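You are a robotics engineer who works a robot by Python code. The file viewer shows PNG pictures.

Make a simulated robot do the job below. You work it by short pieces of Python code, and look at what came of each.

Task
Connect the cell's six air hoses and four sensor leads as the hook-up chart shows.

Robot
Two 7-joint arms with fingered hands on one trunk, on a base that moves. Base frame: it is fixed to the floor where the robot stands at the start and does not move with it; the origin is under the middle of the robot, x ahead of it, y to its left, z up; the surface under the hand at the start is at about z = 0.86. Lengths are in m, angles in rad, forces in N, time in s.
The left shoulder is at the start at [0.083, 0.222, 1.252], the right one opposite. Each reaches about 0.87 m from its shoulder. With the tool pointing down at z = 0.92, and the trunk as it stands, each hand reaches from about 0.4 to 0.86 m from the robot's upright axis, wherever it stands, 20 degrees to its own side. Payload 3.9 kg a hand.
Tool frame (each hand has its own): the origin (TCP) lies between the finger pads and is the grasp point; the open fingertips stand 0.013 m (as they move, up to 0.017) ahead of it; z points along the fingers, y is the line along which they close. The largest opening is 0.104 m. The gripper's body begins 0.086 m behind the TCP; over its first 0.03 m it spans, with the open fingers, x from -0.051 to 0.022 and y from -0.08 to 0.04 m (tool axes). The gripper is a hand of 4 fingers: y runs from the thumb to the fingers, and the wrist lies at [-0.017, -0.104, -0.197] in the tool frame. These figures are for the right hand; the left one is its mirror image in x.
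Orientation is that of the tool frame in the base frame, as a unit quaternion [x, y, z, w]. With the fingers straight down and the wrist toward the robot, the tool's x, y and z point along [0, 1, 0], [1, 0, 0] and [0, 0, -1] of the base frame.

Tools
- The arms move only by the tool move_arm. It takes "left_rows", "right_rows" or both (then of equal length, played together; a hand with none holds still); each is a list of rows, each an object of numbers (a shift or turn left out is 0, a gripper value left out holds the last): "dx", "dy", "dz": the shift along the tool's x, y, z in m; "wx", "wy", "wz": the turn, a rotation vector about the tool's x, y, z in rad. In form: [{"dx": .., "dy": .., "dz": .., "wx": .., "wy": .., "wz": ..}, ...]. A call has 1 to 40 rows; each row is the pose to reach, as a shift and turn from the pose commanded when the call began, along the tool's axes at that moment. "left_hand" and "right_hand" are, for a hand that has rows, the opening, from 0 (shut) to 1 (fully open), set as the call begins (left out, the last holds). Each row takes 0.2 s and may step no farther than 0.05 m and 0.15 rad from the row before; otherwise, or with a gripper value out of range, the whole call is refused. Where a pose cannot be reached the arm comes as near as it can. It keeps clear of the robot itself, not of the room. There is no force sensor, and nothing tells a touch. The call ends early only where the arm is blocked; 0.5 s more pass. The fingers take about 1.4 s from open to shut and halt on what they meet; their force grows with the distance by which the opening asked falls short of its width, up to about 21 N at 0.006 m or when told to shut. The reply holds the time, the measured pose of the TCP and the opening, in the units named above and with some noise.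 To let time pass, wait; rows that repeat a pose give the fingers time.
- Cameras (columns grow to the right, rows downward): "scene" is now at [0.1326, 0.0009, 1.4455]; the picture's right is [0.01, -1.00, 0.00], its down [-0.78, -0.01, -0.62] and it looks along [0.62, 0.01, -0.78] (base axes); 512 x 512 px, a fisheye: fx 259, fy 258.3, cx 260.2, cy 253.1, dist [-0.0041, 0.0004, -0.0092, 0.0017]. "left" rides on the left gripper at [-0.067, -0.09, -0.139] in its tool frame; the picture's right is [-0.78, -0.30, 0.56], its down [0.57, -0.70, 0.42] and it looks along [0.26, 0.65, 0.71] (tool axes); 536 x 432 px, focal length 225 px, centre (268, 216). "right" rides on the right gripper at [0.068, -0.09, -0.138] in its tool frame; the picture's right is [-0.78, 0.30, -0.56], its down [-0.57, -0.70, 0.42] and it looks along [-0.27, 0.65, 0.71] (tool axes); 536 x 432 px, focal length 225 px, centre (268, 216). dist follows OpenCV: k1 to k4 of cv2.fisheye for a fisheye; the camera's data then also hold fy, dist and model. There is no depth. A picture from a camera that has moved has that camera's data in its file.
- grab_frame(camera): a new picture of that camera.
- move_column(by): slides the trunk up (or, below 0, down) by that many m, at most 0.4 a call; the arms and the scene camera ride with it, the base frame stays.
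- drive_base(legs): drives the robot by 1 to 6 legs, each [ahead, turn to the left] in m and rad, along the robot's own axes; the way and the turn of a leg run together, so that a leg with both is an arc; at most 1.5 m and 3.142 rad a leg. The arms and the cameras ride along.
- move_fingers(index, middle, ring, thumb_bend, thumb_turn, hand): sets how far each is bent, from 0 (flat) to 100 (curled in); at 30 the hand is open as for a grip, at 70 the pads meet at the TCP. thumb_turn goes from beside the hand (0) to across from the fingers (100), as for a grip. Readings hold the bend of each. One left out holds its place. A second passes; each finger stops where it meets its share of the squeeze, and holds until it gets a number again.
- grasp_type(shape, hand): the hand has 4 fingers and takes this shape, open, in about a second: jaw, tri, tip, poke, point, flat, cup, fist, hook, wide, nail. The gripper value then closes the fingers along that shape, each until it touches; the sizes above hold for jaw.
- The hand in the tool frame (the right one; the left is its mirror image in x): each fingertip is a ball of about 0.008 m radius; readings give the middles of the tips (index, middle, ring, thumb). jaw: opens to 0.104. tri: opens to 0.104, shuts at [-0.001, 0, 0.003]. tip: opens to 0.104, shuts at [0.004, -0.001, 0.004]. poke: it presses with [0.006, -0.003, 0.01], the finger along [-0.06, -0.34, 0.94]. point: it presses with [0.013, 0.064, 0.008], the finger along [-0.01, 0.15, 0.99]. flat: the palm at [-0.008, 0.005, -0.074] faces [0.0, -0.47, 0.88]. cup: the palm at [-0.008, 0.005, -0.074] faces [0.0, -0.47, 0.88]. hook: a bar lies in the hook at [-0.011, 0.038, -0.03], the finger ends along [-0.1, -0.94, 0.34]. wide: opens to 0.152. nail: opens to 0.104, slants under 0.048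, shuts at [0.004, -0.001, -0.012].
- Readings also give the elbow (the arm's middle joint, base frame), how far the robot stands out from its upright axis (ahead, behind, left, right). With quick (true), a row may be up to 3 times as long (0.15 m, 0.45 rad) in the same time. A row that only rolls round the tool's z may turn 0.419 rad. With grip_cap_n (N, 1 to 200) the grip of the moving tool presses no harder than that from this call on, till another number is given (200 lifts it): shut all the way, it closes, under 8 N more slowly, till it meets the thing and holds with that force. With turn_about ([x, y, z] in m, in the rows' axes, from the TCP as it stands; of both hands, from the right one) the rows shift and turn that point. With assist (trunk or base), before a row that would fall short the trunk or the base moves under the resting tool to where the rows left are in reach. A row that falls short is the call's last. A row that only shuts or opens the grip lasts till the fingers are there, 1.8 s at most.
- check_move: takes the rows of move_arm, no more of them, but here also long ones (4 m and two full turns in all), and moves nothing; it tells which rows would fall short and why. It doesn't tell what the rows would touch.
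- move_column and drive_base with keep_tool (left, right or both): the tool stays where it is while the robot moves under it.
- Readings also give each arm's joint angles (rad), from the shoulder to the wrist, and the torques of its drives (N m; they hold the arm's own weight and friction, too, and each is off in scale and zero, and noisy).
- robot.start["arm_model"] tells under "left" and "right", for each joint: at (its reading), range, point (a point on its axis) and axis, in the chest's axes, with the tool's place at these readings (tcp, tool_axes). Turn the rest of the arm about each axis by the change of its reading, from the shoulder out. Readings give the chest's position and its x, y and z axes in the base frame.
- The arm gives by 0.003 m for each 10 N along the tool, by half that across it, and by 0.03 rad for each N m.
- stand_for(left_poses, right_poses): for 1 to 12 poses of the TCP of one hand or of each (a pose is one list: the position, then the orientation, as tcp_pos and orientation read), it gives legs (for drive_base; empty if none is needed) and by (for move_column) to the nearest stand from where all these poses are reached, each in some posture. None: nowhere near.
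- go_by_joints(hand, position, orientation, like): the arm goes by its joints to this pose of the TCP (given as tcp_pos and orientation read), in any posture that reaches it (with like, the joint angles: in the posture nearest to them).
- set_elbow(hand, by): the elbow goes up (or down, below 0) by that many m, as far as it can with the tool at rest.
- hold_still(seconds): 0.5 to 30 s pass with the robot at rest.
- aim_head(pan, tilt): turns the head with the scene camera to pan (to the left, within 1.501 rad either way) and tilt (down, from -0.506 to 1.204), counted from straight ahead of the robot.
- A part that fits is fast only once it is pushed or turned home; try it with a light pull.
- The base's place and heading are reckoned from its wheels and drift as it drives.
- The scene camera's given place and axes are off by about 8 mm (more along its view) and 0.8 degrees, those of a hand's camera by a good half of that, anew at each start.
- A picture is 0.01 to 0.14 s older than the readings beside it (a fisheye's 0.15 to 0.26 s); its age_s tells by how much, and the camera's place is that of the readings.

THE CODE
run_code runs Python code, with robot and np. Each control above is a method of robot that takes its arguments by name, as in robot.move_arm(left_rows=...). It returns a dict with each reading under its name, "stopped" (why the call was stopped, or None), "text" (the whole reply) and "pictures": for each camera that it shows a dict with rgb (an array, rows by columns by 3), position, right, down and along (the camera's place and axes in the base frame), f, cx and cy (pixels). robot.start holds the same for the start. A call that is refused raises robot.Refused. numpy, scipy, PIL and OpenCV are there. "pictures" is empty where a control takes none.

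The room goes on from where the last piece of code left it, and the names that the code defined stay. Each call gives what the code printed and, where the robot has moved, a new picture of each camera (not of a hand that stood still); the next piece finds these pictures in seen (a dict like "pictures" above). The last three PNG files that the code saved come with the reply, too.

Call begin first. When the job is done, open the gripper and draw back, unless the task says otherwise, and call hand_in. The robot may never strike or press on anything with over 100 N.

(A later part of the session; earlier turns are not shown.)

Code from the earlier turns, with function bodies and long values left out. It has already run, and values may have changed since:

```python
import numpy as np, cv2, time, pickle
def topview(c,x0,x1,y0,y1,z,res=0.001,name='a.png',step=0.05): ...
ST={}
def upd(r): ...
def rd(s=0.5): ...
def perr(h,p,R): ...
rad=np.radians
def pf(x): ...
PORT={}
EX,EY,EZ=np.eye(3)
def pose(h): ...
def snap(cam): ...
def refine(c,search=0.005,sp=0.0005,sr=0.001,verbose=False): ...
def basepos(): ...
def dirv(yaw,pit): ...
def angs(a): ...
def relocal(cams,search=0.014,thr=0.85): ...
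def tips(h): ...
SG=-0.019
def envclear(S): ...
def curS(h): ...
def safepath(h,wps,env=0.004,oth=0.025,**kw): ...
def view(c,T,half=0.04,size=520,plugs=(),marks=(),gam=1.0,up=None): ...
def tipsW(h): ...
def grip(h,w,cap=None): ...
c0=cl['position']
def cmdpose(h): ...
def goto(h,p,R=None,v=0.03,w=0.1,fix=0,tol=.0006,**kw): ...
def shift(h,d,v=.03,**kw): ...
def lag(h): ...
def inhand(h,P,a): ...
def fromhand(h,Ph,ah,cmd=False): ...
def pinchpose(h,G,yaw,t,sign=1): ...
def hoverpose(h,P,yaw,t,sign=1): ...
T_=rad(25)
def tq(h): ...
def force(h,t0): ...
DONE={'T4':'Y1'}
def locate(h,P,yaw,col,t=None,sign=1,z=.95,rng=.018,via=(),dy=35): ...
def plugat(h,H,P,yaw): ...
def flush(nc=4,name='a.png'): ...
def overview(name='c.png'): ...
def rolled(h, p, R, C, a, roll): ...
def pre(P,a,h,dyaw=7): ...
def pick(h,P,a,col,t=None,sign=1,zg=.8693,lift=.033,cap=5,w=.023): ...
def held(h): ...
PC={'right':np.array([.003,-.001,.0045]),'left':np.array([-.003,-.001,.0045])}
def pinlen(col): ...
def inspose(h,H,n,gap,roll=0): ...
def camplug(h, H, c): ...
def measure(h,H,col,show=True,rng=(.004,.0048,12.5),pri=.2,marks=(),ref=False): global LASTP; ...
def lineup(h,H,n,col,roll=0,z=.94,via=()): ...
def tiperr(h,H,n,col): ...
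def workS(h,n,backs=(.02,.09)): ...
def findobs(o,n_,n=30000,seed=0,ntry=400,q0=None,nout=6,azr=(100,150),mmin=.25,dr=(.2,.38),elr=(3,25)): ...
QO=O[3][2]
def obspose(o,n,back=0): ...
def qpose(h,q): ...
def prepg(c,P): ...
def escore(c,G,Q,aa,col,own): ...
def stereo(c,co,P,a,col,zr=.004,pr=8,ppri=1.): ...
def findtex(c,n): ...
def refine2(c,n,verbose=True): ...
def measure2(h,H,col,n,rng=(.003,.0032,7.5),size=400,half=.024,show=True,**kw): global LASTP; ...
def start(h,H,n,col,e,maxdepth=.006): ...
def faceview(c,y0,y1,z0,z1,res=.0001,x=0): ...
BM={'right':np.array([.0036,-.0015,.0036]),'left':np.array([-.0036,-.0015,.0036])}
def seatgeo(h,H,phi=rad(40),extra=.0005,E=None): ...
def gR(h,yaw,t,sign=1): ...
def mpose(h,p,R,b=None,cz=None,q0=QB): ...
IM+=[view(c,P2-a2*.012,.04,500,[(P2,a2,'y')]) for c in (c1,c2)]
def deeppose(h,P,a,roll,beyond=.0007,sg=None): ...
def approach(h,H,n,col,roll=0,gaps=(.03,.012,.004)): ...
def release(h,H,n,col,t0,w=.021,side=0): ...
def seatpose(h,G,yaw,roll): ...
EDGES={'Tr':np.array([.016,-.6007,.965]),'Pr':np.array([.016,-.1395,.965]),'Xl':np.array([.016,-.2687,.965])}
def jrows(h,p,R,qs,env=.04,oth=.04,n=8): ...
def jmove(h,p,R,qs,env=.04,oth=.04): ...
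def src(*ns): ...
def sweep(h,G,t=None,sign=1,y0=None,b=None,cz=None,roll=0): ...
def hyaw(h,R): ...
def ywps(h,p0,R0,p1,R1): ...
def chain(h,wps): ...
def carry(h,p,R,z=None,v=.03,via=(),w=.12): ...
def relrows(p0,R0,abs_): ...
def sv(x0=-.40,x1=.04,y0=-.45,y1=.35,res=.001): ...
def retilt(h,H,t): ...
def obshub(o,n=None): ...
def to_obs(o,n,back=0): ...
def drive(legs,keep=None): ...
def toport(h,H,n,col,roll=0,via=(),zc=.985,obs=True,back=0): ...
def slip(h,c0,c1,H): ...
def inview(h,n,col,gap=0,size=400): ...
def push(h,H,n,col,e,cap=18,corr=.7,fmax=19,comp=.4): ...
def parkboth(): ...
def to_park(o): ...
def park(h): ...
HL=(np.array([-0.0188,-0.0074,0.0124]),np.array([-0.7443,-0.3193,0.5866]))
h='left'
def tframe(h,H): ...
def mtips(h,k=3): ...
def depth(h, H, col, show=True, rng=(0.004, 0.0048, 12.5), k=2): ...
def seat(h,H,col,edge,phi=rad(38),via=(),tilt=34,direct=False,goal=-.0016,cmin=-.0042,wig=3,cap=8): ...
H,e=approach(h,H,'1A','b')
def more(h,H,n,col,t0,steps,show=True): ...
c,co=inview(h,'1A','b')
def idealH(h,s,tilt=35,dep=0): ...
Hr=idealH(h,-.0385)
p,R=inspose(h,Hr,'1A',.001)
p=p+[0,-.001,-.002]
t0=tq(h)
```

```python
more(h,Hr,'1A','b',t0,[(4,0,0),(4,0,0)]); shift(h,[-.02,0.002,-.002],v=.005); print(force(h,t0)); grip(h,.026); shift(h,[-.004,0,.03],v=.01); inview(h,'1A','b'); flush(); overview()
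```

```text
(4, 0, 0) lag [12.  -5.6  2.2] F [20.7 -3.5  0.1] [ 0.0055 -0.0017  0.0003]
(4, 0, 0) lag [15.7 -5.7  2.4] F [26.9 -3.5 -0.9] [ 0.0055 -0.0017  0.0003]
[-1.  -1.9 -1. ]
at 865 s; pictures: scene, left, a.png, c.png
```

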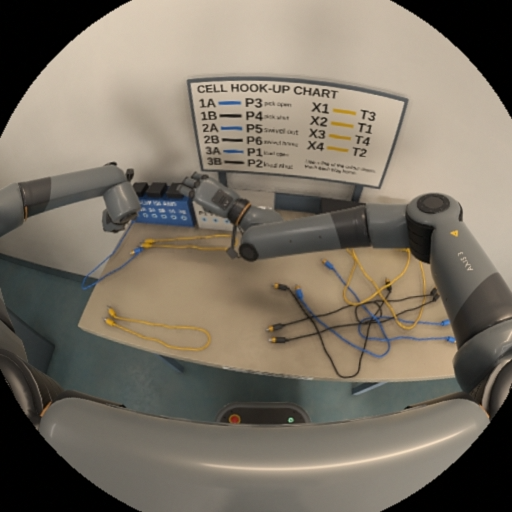

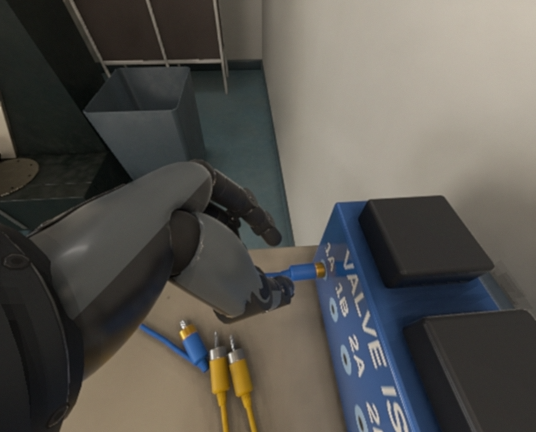

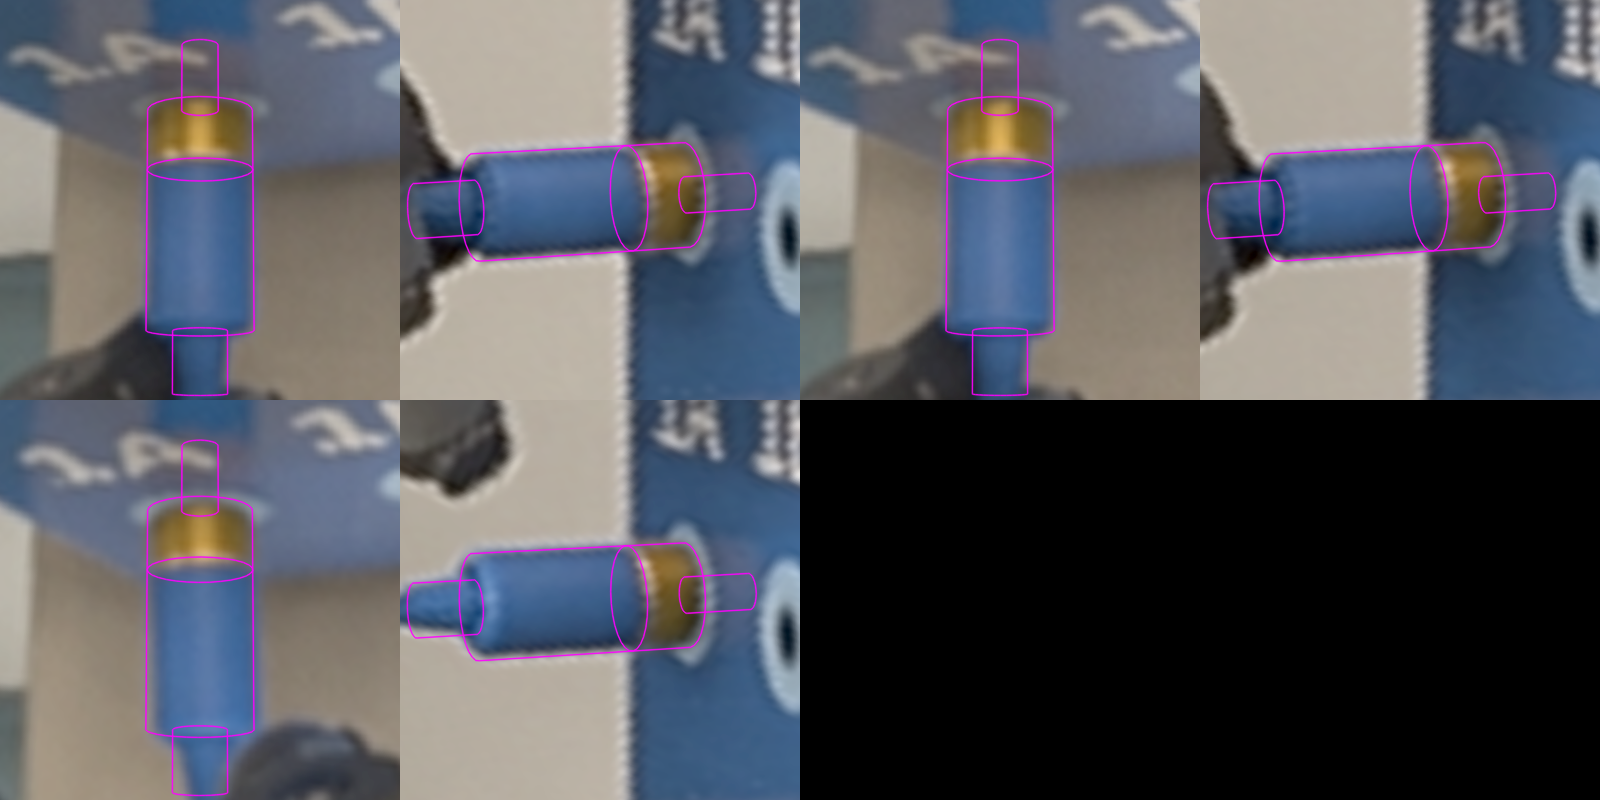

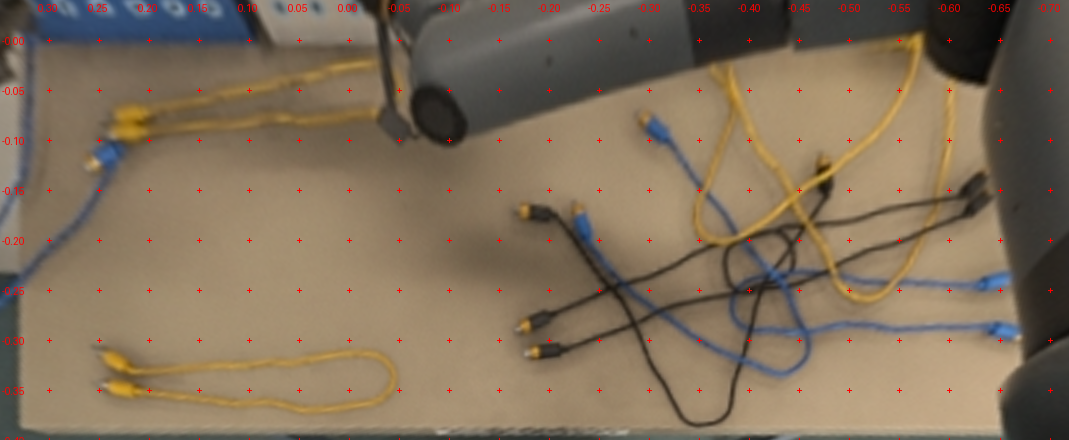

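```python
DONE['1A']='B1'
carry(h,*hoverpose(h,np.array([-.13,.22,.89]),rad(-20),T_),z=.96); to_park('right')
c=refine(snap(h)); topview(c,-.27,0,.08,.38,.864,.0003,'a.png',.02); overview()
```

```text
park right [ 48.     0.68 -20.     0.34]
at 879 s; pictures: scene, right, left, a.png, c.png
```

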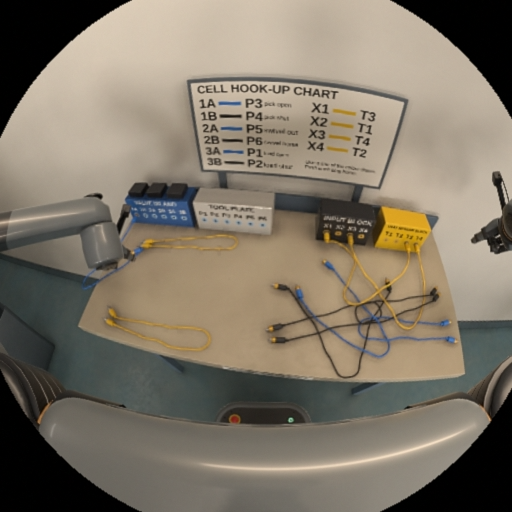

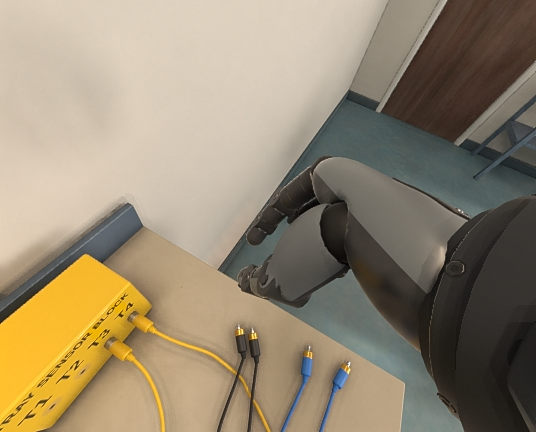

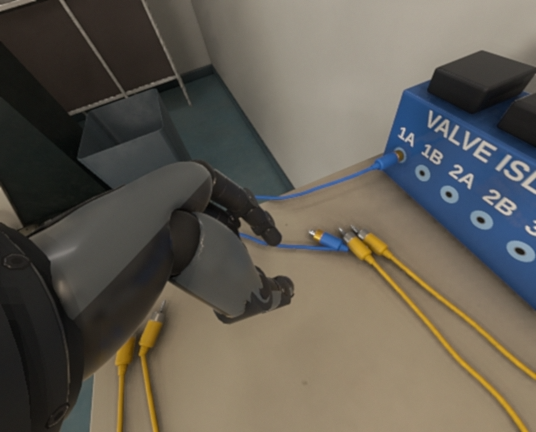

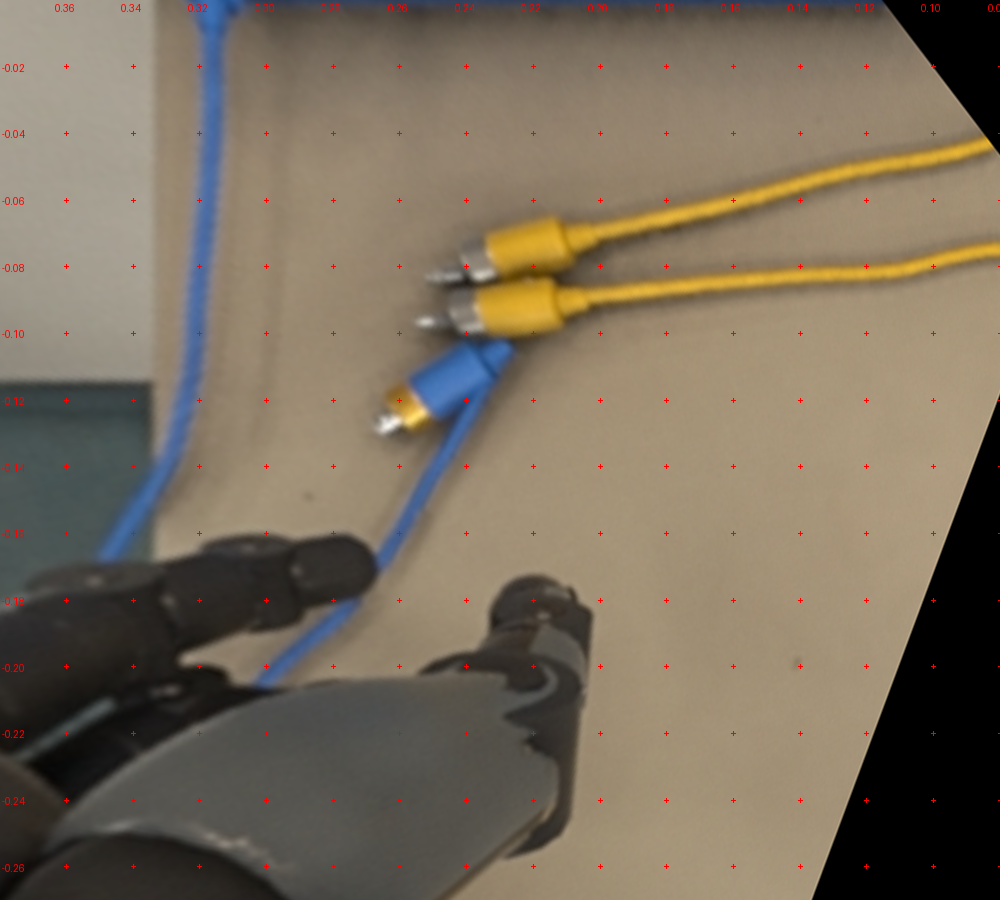

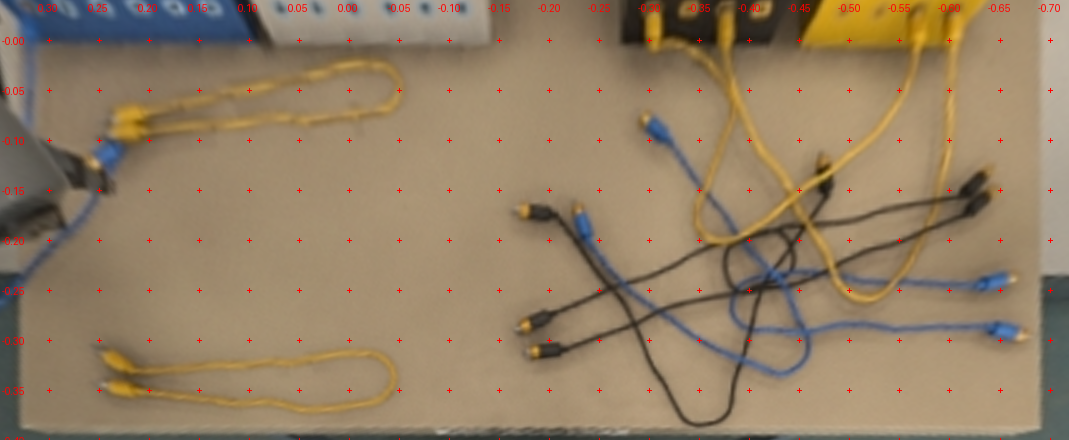

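```python
def drag(h,G,yaw,to,yaws=None,z=.8690,cap=3,v=.012,t=rad(15),w=.02,zc=.93):
    G=np.r_[G[:2],z]; p,R=pinchpose(h,G,yaw,t); grip(h,w)
    carry(h,p+[0,0,.02],R,z=zc); goto(h,p+[0,0,.006],R,v=.008); e=perr(h,p+[0,0,.006],R)[0]; e[2]=0
    goto(h,p+.7*e,R,v=.003); IM.append(view(snap(h),G,.04,400)); grip(h,0,cap=cap); print('closed',ST[h+'_gripper_width'],np.linalg.norm(np.subtract(*tips(h))).round(4),lag(h))
    wps=[pinchpose(h,np.r_[T[:2],z+.0003],yaw if yaws is None else yaws[i],t) for i,T in enumerate(to)]
    safepath(h,chain(h,wps),v=v,w=.06); IM.append(view(snap(h),np.r_[to[-1][:2],z],.04,400))
    grip(h,.026); shift(h,[0,0,.05],v=.015)
drag(h,[-.196,.291],rad(-52),[[-.24,.21],[-.275,.10]],[rad(-10),rad(25)]); flush()
carry(h,*hoverpose(h,np.array([-.16,.19,.89]),rad(20),T_),z=.96); overview()
```

```text
closed 0.0057 0.0245 [ 1.4  1.2 -0.3]
at 895 s; pictures: scene, left, a.png, c.png
```

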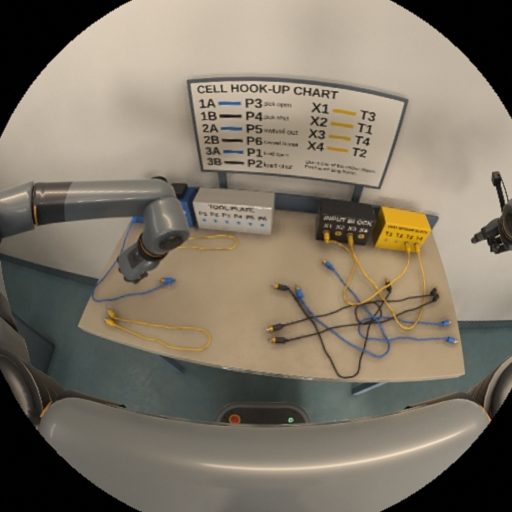

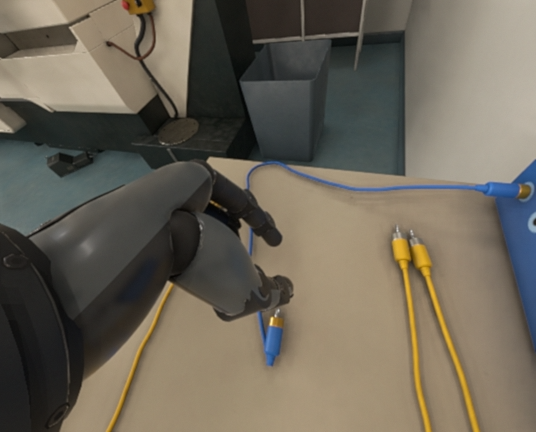

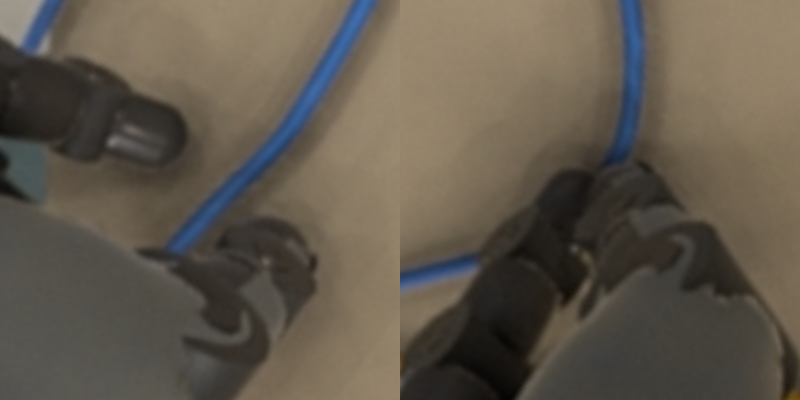

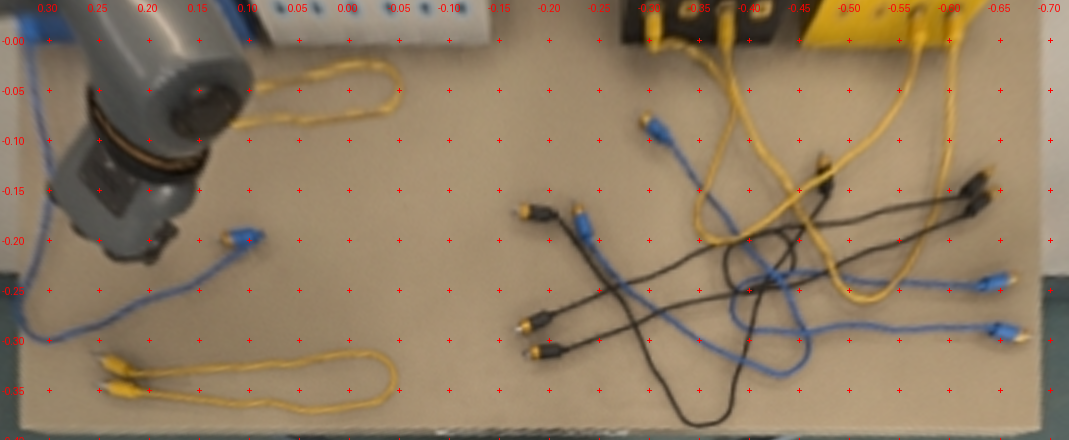

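```python
c=refine(snap(h)); IM.append(np.array(topview(c,-.30,-.02,.0,.28,.863,.0005,None,.02)))
carry(h,*hoverpose(h,np.array([-.16,.05,.89]),rad(-50),T_),z=.95); c=refine(snap(h)); IM.append(np.array(topview(c,-.30,-.02,.0,.28,.863,.0005,None,.02))); flush()
```

```text
at 898 s; pictures: scene, left, a.png
```

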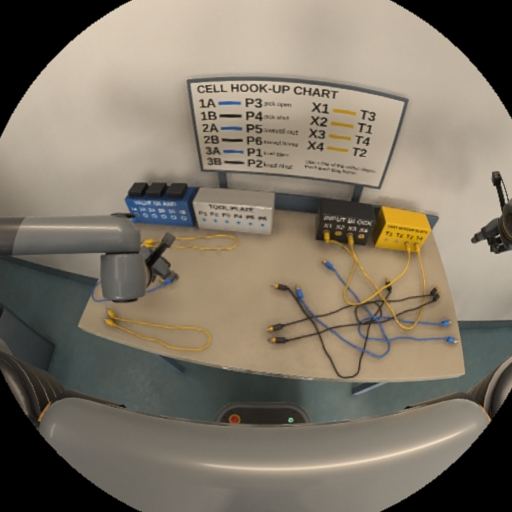

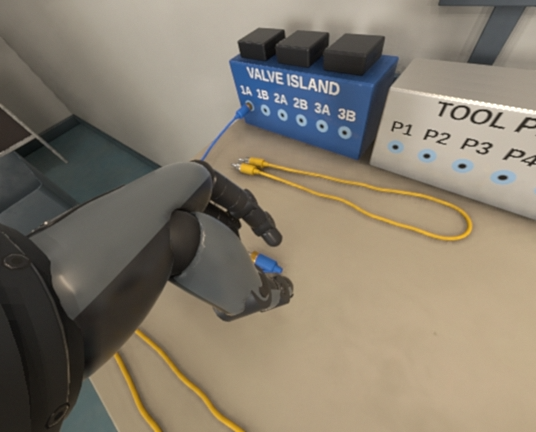

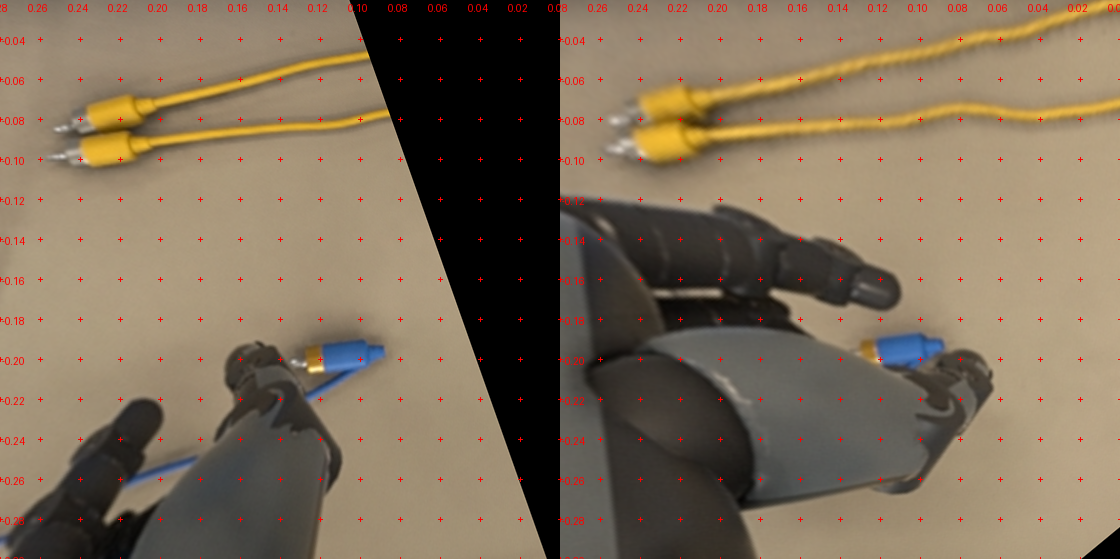

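```python
drag(h,[-.227,.142],rad(-55),[[-.26,.125],[-.292,.11]],[rad(-25),rad(0)],w=.014)
drag(h,[-.081,.12],rad(-80),[[-.10,.06],[-.125,-.04]],[rad(-80),rad(-85)],w=.014); flush()
carry(h,*park(h),z=1.0); overview()
```

```text
closed 0.0 0.0149 [ 1.3  3.1 -1.5]
closed 0.0 0.0162 [ 2.1  0.6 -1.3]
park left [ 48.     0.68 -20.     0.34]
at 927 s; pictures: scene, left, a.png, c.png
```

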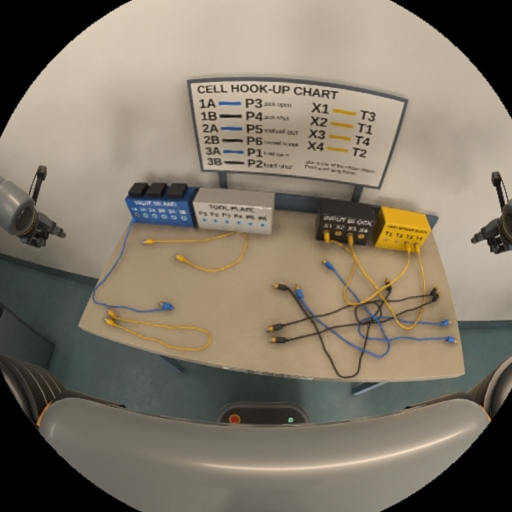

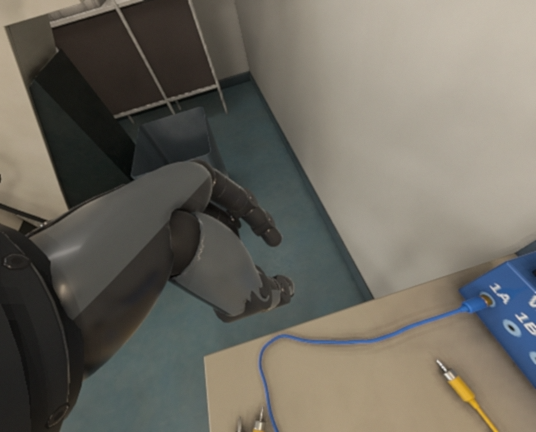

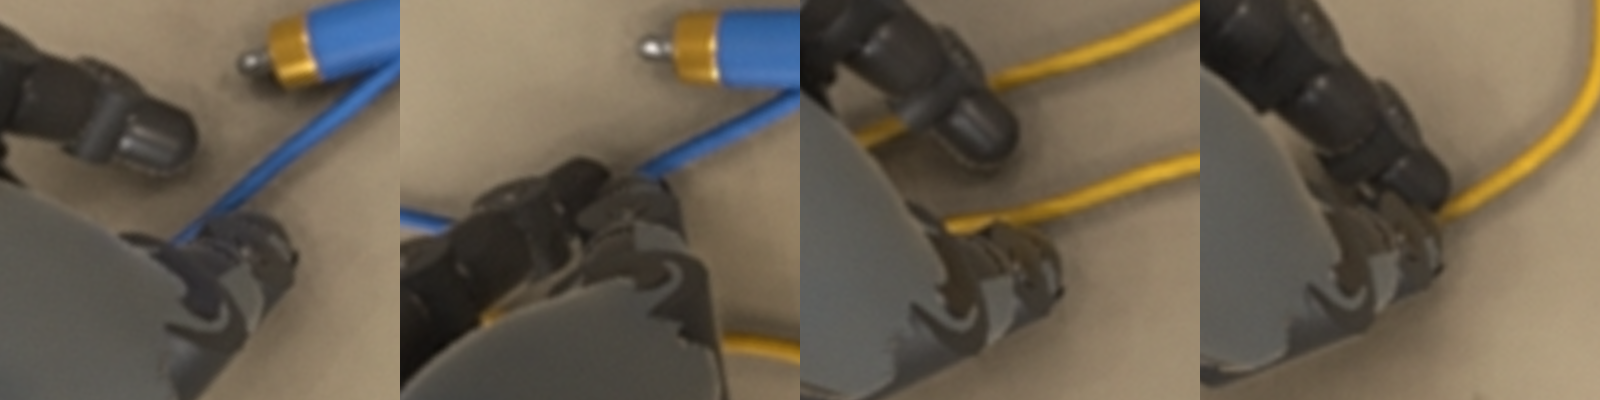

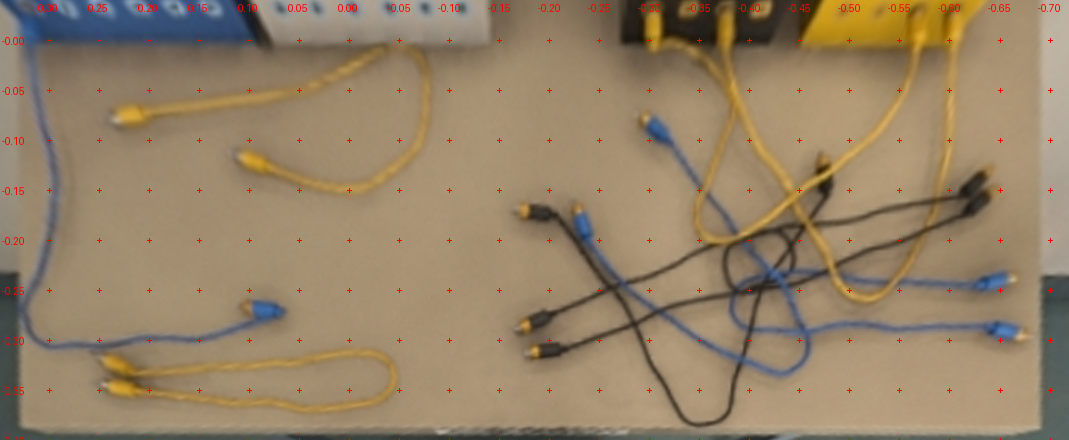

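```python
HR=(HL[0]*[-1,1,1],HL[1]*[-1,1,1]); b=basepos()
for th in (7,15,22,0,-8):
    b2=(b[0],b[1],rad(th)); print(th,sweep('right',[-.12,.10],b=b2,y0=80))
    print('   Pr',mpose('right',*seatgeo('right',HR,rad(38),.002,EDGES['Pr'])[:2],b=b2),[(n,mpose('right',*inspose('right',HR,n,0,rad(-10)),b=b2)[:4],mpose('right',*inspose('right',HR,n,.06,rad(-10)),b=b2)[:4],mpose('left',*obspose('left',n),q0=QO,b=b2)[:4]) for n in ('T2','X4','X2')])
```

```text
7 60:0.14 80:0.33 100:0.47 120:0.58 140:0.61
   Pr 0.76(q4 1.3) [('T2', '0.46', '0.40', '0.87'), ('X4', '0.42', '0.40', '1.05'), ('X2', '0.39', '0.39', '1.08')]
15 40:0.12 60:0.35 80:0.51 100:0.65 120:0.77 140:0.82
   Pr 0.75(q4 1.4) [('T2', '0.43', '0.36', '0.71'), ('X4', '0.39', '0.36', '0.93'), ('X2', '0.38', '0.37', '1.03')]
22 40:0.35 60:0.52 80:0.67 100:0.69 120:0.69 140:0.79 160:0.08
   Pr 0.74(q4 1.6) [('T2', '0.41', '0.34', '0.55'), ('X4', '0.36', '0.32', '0.75'), ('X2', '0.36', '0.34', '0.85')]
0 80:0.16 100:0.31 120:0.40 140:0.41
   Pr 0.76(q4 1.1) [('T2', '0.50', '0.44', '0.96'), ('X4', '0.44', '0.42', '0.92'), ('X2', '0.40', '0.40', '0.95')]
-8 
   Pr 0.61(q4 0.9) [('T2', '0.53', '0.49', '0.82'), ('X4', '0.46', '0.44', '0.79'), ('X2', '0.40', '0.40', '0.83')]
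at 927 s; pictures: none, as the robot has not moved
```

```python
drive([[0,float(rad(8))]]); h='right'; grip(h,.026)
carry(h,*hoverpose(h,np.array([-.12,.0,.90]),rad(55),T_),z=1.03); rd(); relocal([snap('right'),snap('left')]); print(basepos())
P,a,ok=locate(h,[-.115,.115],rad(72),'y',z=None); flush()
```

```text
drive None [-0.624 -0.199  0.268]
[['3B', 'P1', 'P2', 'P3', 'P4', 'P5', 'P6'], []] [-2.4 -0.1 -2.4] cost 1.3
[['3B', 'P1', 'P2', 'P3', 'P4', 'P5', 'P6'], []] [-0. -0. -0.] cost 1.3
(np.float64(-0.6214222338949307), np.float64(-0.20020755590550945), np.float64(0.27222079905603525))
located [-0.1146  0.1111] yaw 68.2 coarse 0.041 fit 0.056 moved 0.7 mm
at 937 s; pictures: scene, right, left, a.png
```

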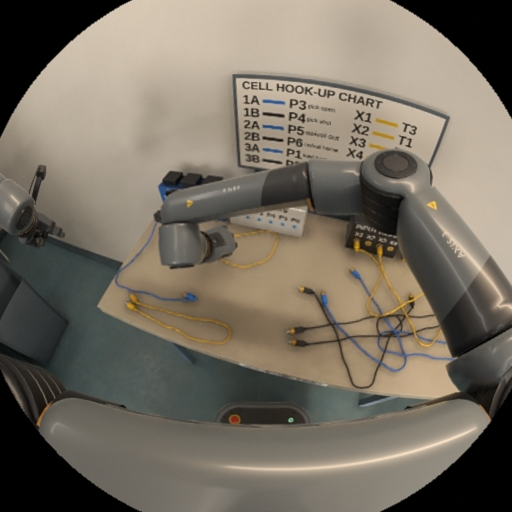

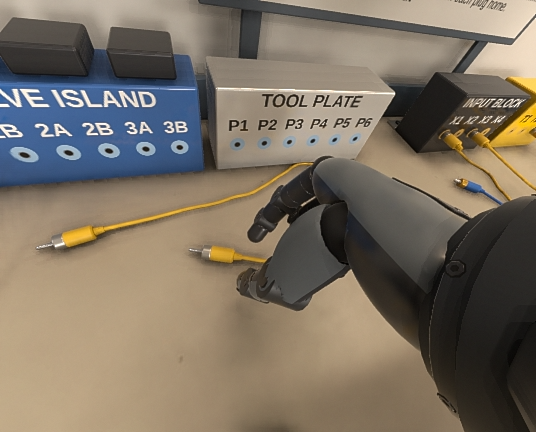

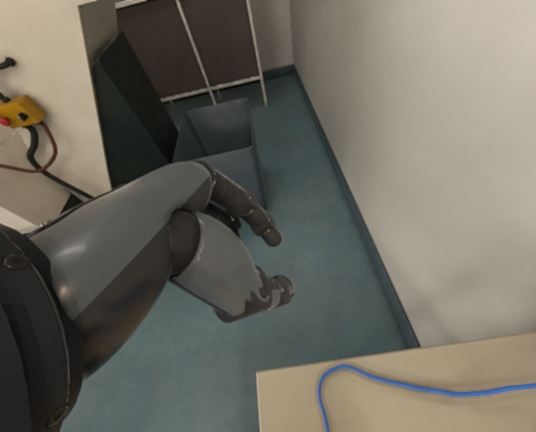

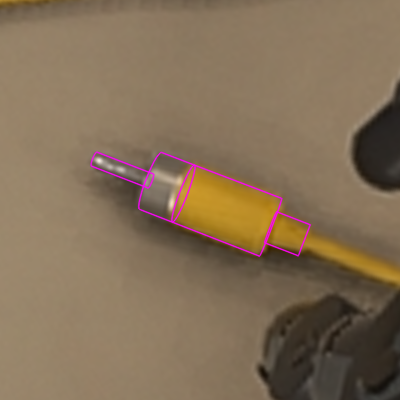

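```python
H=pick(h,P,a,'y',zg=.8692); assert held(h); H,off=depth(h,H,'y',show=False)
p0,R0=cmdpose(h)
H,off=seat(h,H,'y','Pr',via=[(p0+[-.02,0,.06],R0),(np.r_[-.2,-.05,.98],gR(h,rad(10),T_))]); print(H); sv(); flush()
```

```text
down [ 0.1 -0.5 -0.2] closed 0.0076 up 0.0076 0.0239
edge ds 0.4 dy 0.3 dyaw 7.0 score 0.44
H (array([ 0.0176, -0.0083,  0.015 ]), array([ 0.8206, -0.4024,  0.4059]))
edge ds -0.0 dy 0.0 dyaw -0.0 score 0.44
depth 5.8  s -19.4 tips 23.9 w 7.6
Traceback (most recent call last):
  File "code156", line 3, in <module>
    H,off=seat(h,H,'y','Pr',via=[(p0+[-.02,0,.06],R0),(np.r_[-.2,-.05,.98],gR(h,rad(10),T_))]); print(H); sv(); flush()
          ~~~~^^^^^^^^^^^^^^^^^^^^^^^^^^^^^^^^^^^^^^^^^^^^^^^^^^^^^^^^^^^^^^^^^^^^^^^^^^^^^^^^
  File "code140", line 4, in seat
    safepath(h,chain(h,list(via)+([] if direct else [(p+[-.07,0,0]+d*.025,R)])+[(p+d*.022,R)])); assert held(h)
                                                                                                        ~~~~^^^
AssertionError
at 950 s; pictures: scene, right
```

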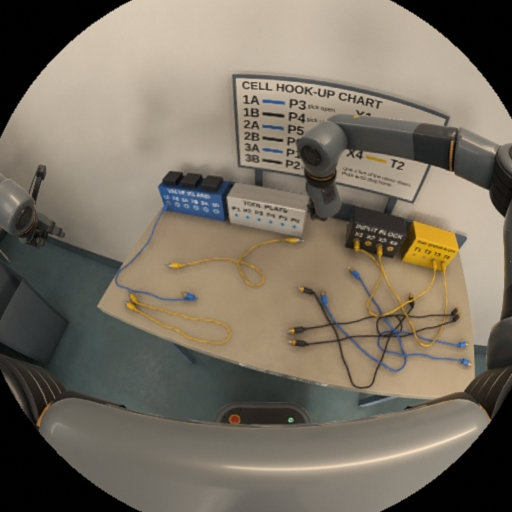

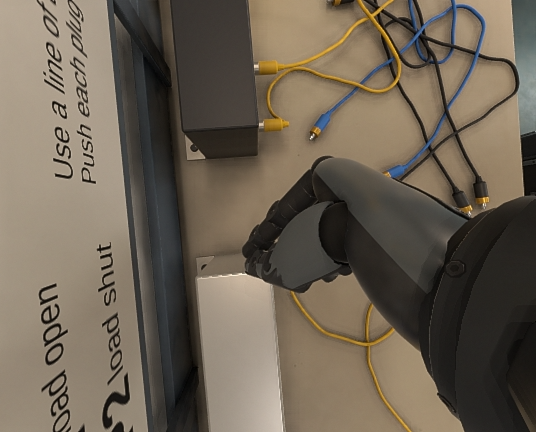

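```python
IM.clear(); grip(h,.026)
carry(h,*hoverpose(h,np.array([-.09,-.10,.90]),rad(20),T_),via=[(cmdpose(h)[0]+[-.08,0,.01],cmdpose(h)[1])]); rd()
c=refine(snap(h)); topview(c,-.22,.02,-.2,.14,.864,.0003,'a.png',.02); overview()
```

```text
at 954 s; pictures: scene, right, a.png, c.png
```

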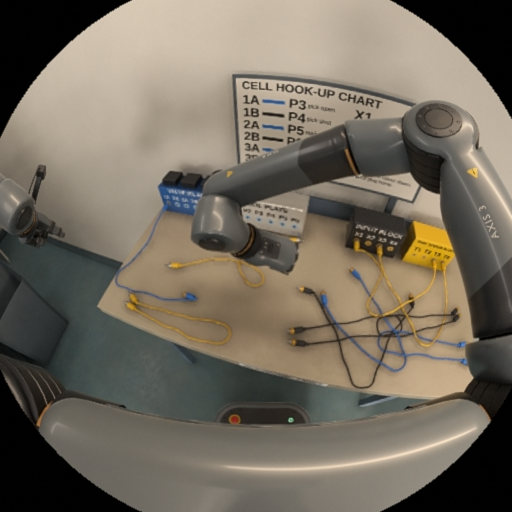

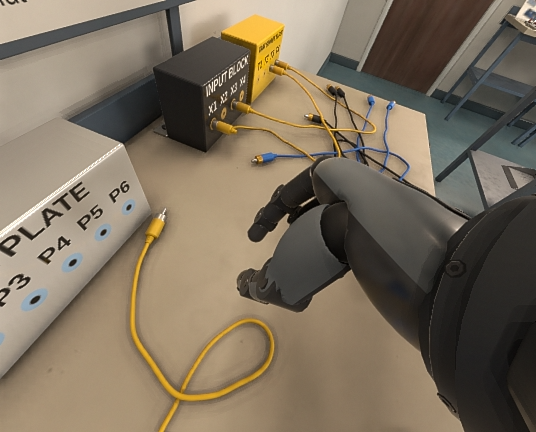

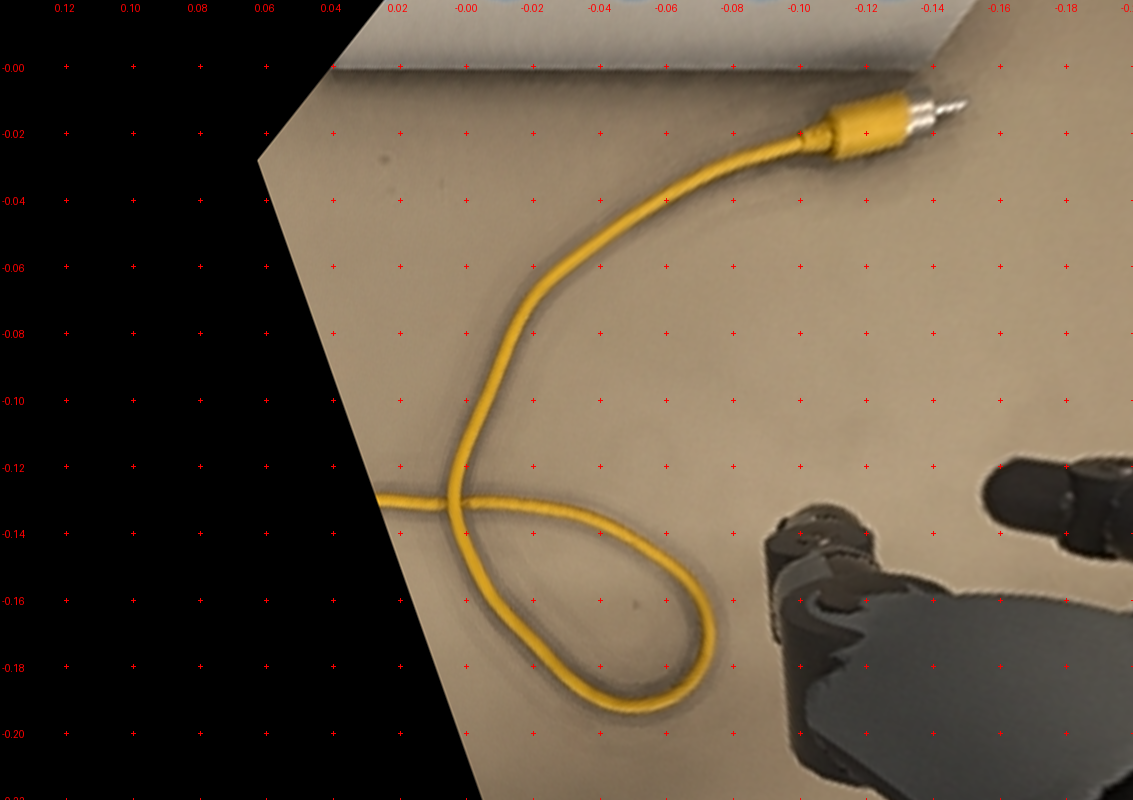

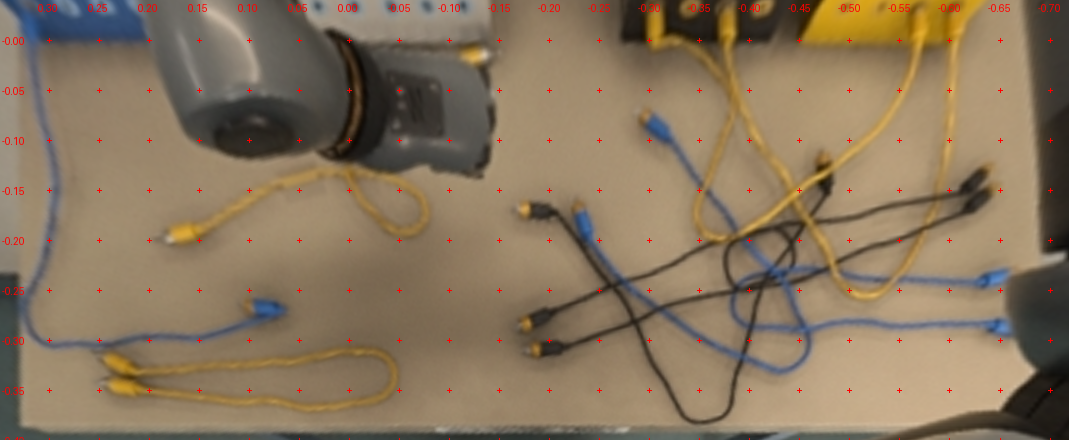

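```python
def pick(h,P,a,col,t=None,sign=1,zg=.8677,lift=.033,cap=5,w=.023,sg=None):
    t=T_ if t is None else t
    yaw=angs(a)[0]; G=P+(SG if sg is None else sg)*a; G[2]=zg
    p,R=pinchpose(h,G,yaw,t,sign)
    if w: grip(h,w)
    safepath(h,[(p+[0,0,.025],R)]); goto(h,p+[0,0,.007],R,v=.008); e=perr(h,p+[0,0,.007],R)[0]; t0=tq(h); e[2]=0
    goto(h,p+0.7*e,R,v=.0025); print('down',(perr(h,p,R)[0]*1000).round(1),force(h,t0),end=' ')
    grip(h,0,cap=cap); print('closed',ST[h+'_gripper_width'],np.linalg.norm(np.subtract(*tips(h))).round(4),(perr(h,p,R)[0]*1000).round(1),force(h,t0),end=' ')
    H=inhand(h,P,a)
    shift(h,[0,0,.004],v=.001); shift(h,[0,0,lift-.004],v=.008); print('up',ST[h+'_gripper_width'],np.linalg.norm(np.subtract(*tips(h))).round(4))
    if sign>0:
        print('off by height %.1f'%((H[0]+H[1]*((BM[h]-H[0])@H[1])-BM[h])@tframe(h,H)[1]*1000),end=' '); H,off=depth(h,H,col); pick.off=off
    else: c=snap(h); P1,a1=fromhand(h,*H); IM.append(view(c,P1,.05,400,[(P1,a1,col)],gam=.75))
    return H
print(sweep('right',[-.193,.165],y0=100))
P,a,ok=locate(h,[-.195,.18],rad(100),'y',z=.96); assert ok
H=pick(h,P,a,'y'); print(H); flush()
```

```text
60:0.10 80:0.29 100:0.44 120:0.56 140:0.65 160:0.31
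located [-0.1999  0.1828] yaw 105.6 coarse 0.056 fit 0.129 moved 0.7 mm
down [-0.2 -0.3 -1.9] [-0.3 -0.1 -0.1] closed 0.0085 0.0242 [ 0.7  0.6 -2.7] [ 0.7 -0.6 -3.3] up 0.0046 0.0243
off by height 4.9 edge ds 0.3 dy 0.5 dyaw 4.8 score 0.44
depth 7.3  s -18.7 tips 24.3 w 4.6
(array([ 0.0174, -0.0066,  0.0182]), array([ 0.8286, -0.3706,  0.4196]))
at 966 s; pictures: scene, right, a.png
```

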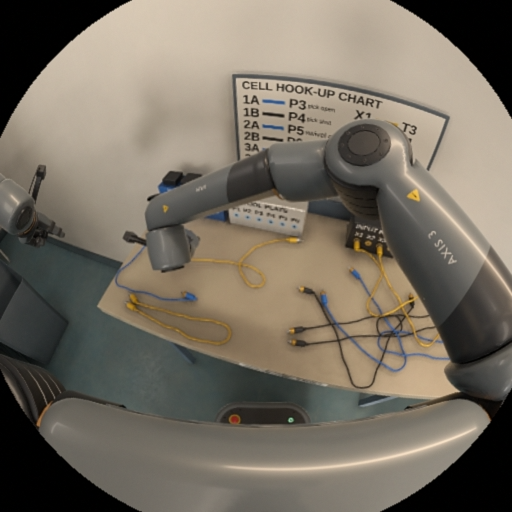

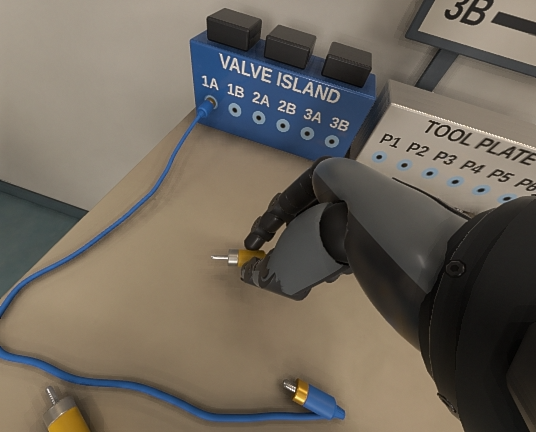

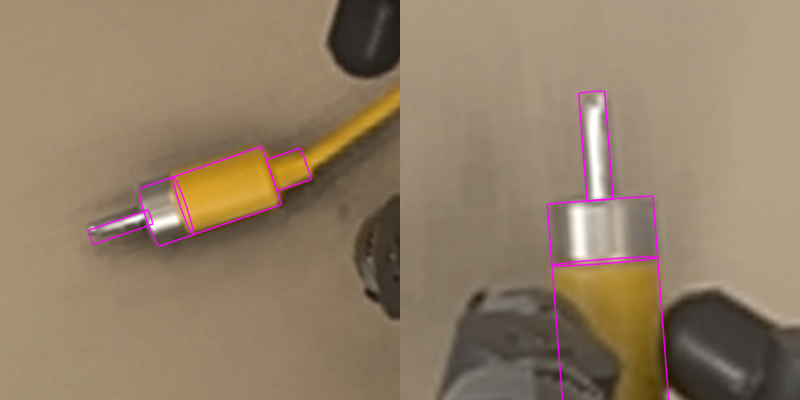

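```python
shift(h,[0,0,-.02],v=.008); H,off=depth(h,H,'y',show=False,k=4)
pc,Rc=cmdpose(h); t0=tq(h); zPC=lambda:(pose(h)[0]+pose(h)[1]@PC[h])[2]
grip(h,0,cap=2)
shift(h,[0,0,-.008],v=.003)
for i in range(6):
    shift(h,[0,0,-.002],v=.0015); c=snap(h)
    if i==0: c0=c
    s=slip(h,c0,c,H); print('z %.1f lag %.1f'%((zPC()-.86)*1000,lag(h)[2]),force(h,t0),np.round(s,4),[((t[2]-.86)*1000).round(1) for t in tipsW(h)])
    if force(h,t0)[2]<-8: break
IM.append(view(c,fromhand(h,*H)[0],.03,400))
grip(h,0,cap=4); goto(h,pc,Rc,v=.003); H,off=depth(h,H,'y',k=4); flush()
```

```text
edge ds -0.1 dy -0.1 dyaw 0.3 score 0.45
depth 6.9  s -18.6 tips 24.3 w 4.6
z 11.1 lag -0.3 [ 0.4  0.3 -0.4] [-0.  0.  1.] [np.float64(12.0), np.float64(11.1)]
z 10.5 lag -1.8 [ 0.8 -0.5 -2.4] [ 0.     -0.0003  0.9894] [np.float64(11.5), np.float64(10.5)]
z 10.3 lag -3.5 [ 0.7  0.5 -6.4] [-0.0001 -0.0005  0.9886] [np.float64(11.2), np.float64(10.9)]
z 10.2 lag -5.4 [  1.8   1.5 -11. ] [-0.0002 -0.0005  0.9888] [np.float64(11.2), np.float64(10.8)]
edge ds 0.2 dy -1.8 dyaw -2.5 score 0.44
depth 2.0  s -18.9 tips 24.4 w 4.4
at 975 s; pictures: scene, right, a.png
```

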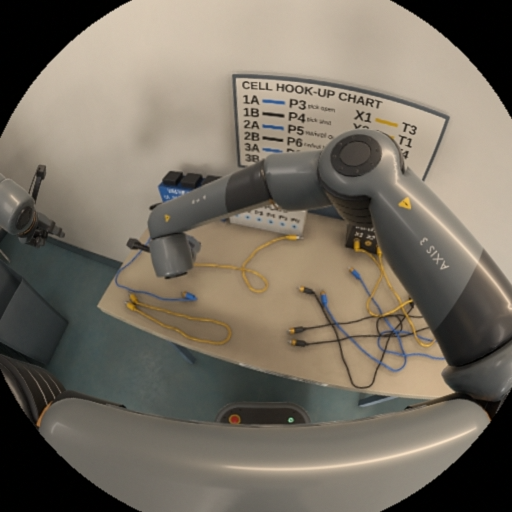

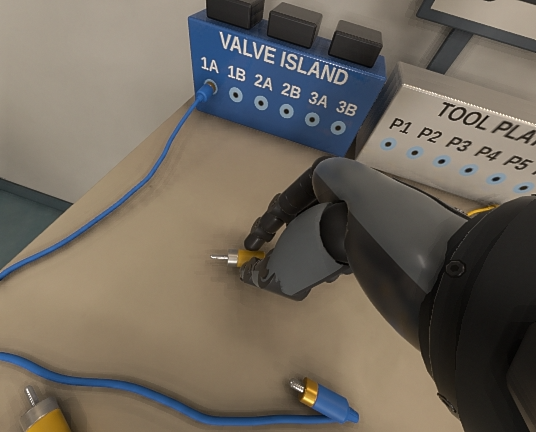

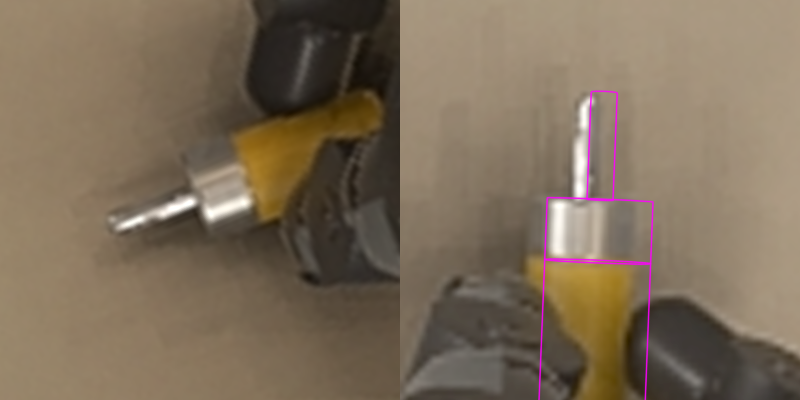

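```python
G0=pose(h)[0]+pose(h)[1]@PC[h]; yw=rad(105.6); grip(h,0,cap=3)
def touchz(t,roll):
    G=np.r_[G0[:2],.8735]; p,R=rolled(h,*pinchpose(h,G,yw,rad(t)),G,dirv(yw,0),rad(roll)); goto(h,p,R,v=.003,w=.05); t0=tq(h)
    shift(h,[0,0,-.007],v=.002); zs=[]
    for i in range(3): upd(robot.move_arm(**{h+'_rows':[{}]})); zs.append(np.mean(tipsW(h),0)[2])
    print('tilt',t,'roll',roll,'tips z %.1f'%((np.mean(zs)-.86)*1000),force(h,t0),held(h)); shift(h,[0,0,.006],v=.003)
for t,r in ((25,0),(25,5),(25,10),(25,-5),(15,5),(5,5),(35,5)): touchz(t,r)
IM.append(view(snap(h),G0,.03,400)); flush()
```

```text
tilt 25 roll 0 tips z 11.0 [-1.2 -0.1 -5.6] True
tilt 25 roll 5 tips z 11.5 [-0.5 -0.3 -5.4] True
tilt 25 roll 10 tips z 11.9 [-1.3 -1.5 -5.9] True
tilt 25 roll -5 tips z 12.7 [ 1.   0.7 -7.6] True
tilt 15 roll 5 tips z 11.1 [-0.8 -0.4 -5.7] True
tilt 5 roll 5 tips z 11.0 [ 0.2  0.2 -7.4] True
tilt 35 roll 5 tips z 11.5 [ 1.   0.1 -8.2] True
at 1006 s; pictures: scene, right, a.png
```

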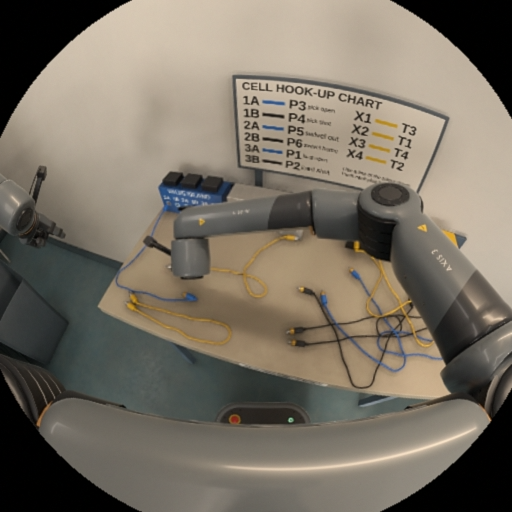

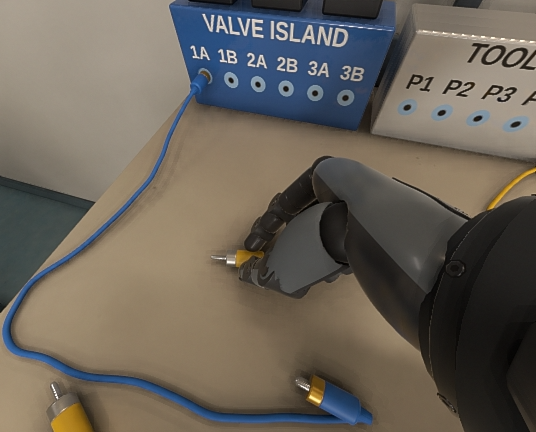

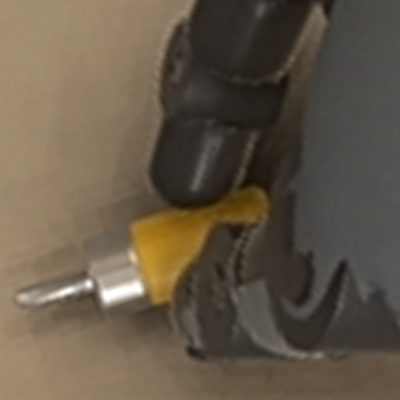

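```python
touchz(25,1); shift(h,[0,0,.008],v=.003); c0=snap(h); H,off=depth(h,H,'y',rng=(.002,.0024,7.5))
for cap in (3,5,8):
    grip(h,0,cap=cap)
    for i in range(2):
        rd(3); c=snap(h); print(cap,(np.array(slip(h,c0,c,H))*[1000,1000,1]).round(2),ST[h+'_gripper_width'],np.linalg.norm(np.subtract(*tips(h))).round(4))
H,off=depth(h,H,'y',rng=(.002,.0024,7.5)); flush()
```

```text
tilt 25 roll 1 tips z 10.4 [ 1.   2.  -9.5] True
edge ds 0.5 dy -0.2 dyaw 3.7 score 0.43
depth 1.6  s -19.6 tips 23.5 w 4.3
3 [-0.    0.03  1.  ] 0.0043 0.0235
3 [0.01 0.03 1.  ] 0.0043 0.0235
5 [-0.43 -0.46  0.98] 0.0039 0.0246
5 [-0.44 -0.47  0.98] 0.0039 0.0246
8 [-0.43 -0.46  0.98] 0.0039 0.0246
8 [-0.45 -0.47  0.98] 0.0039 0.0246
edge ds 0.2 dy 2.5 dyaw -0.5 score 0.43
depth 7.0  s -19.7 tips 24.6 w 3.9
at 1030 s; pictures: scene, right, a.png
```

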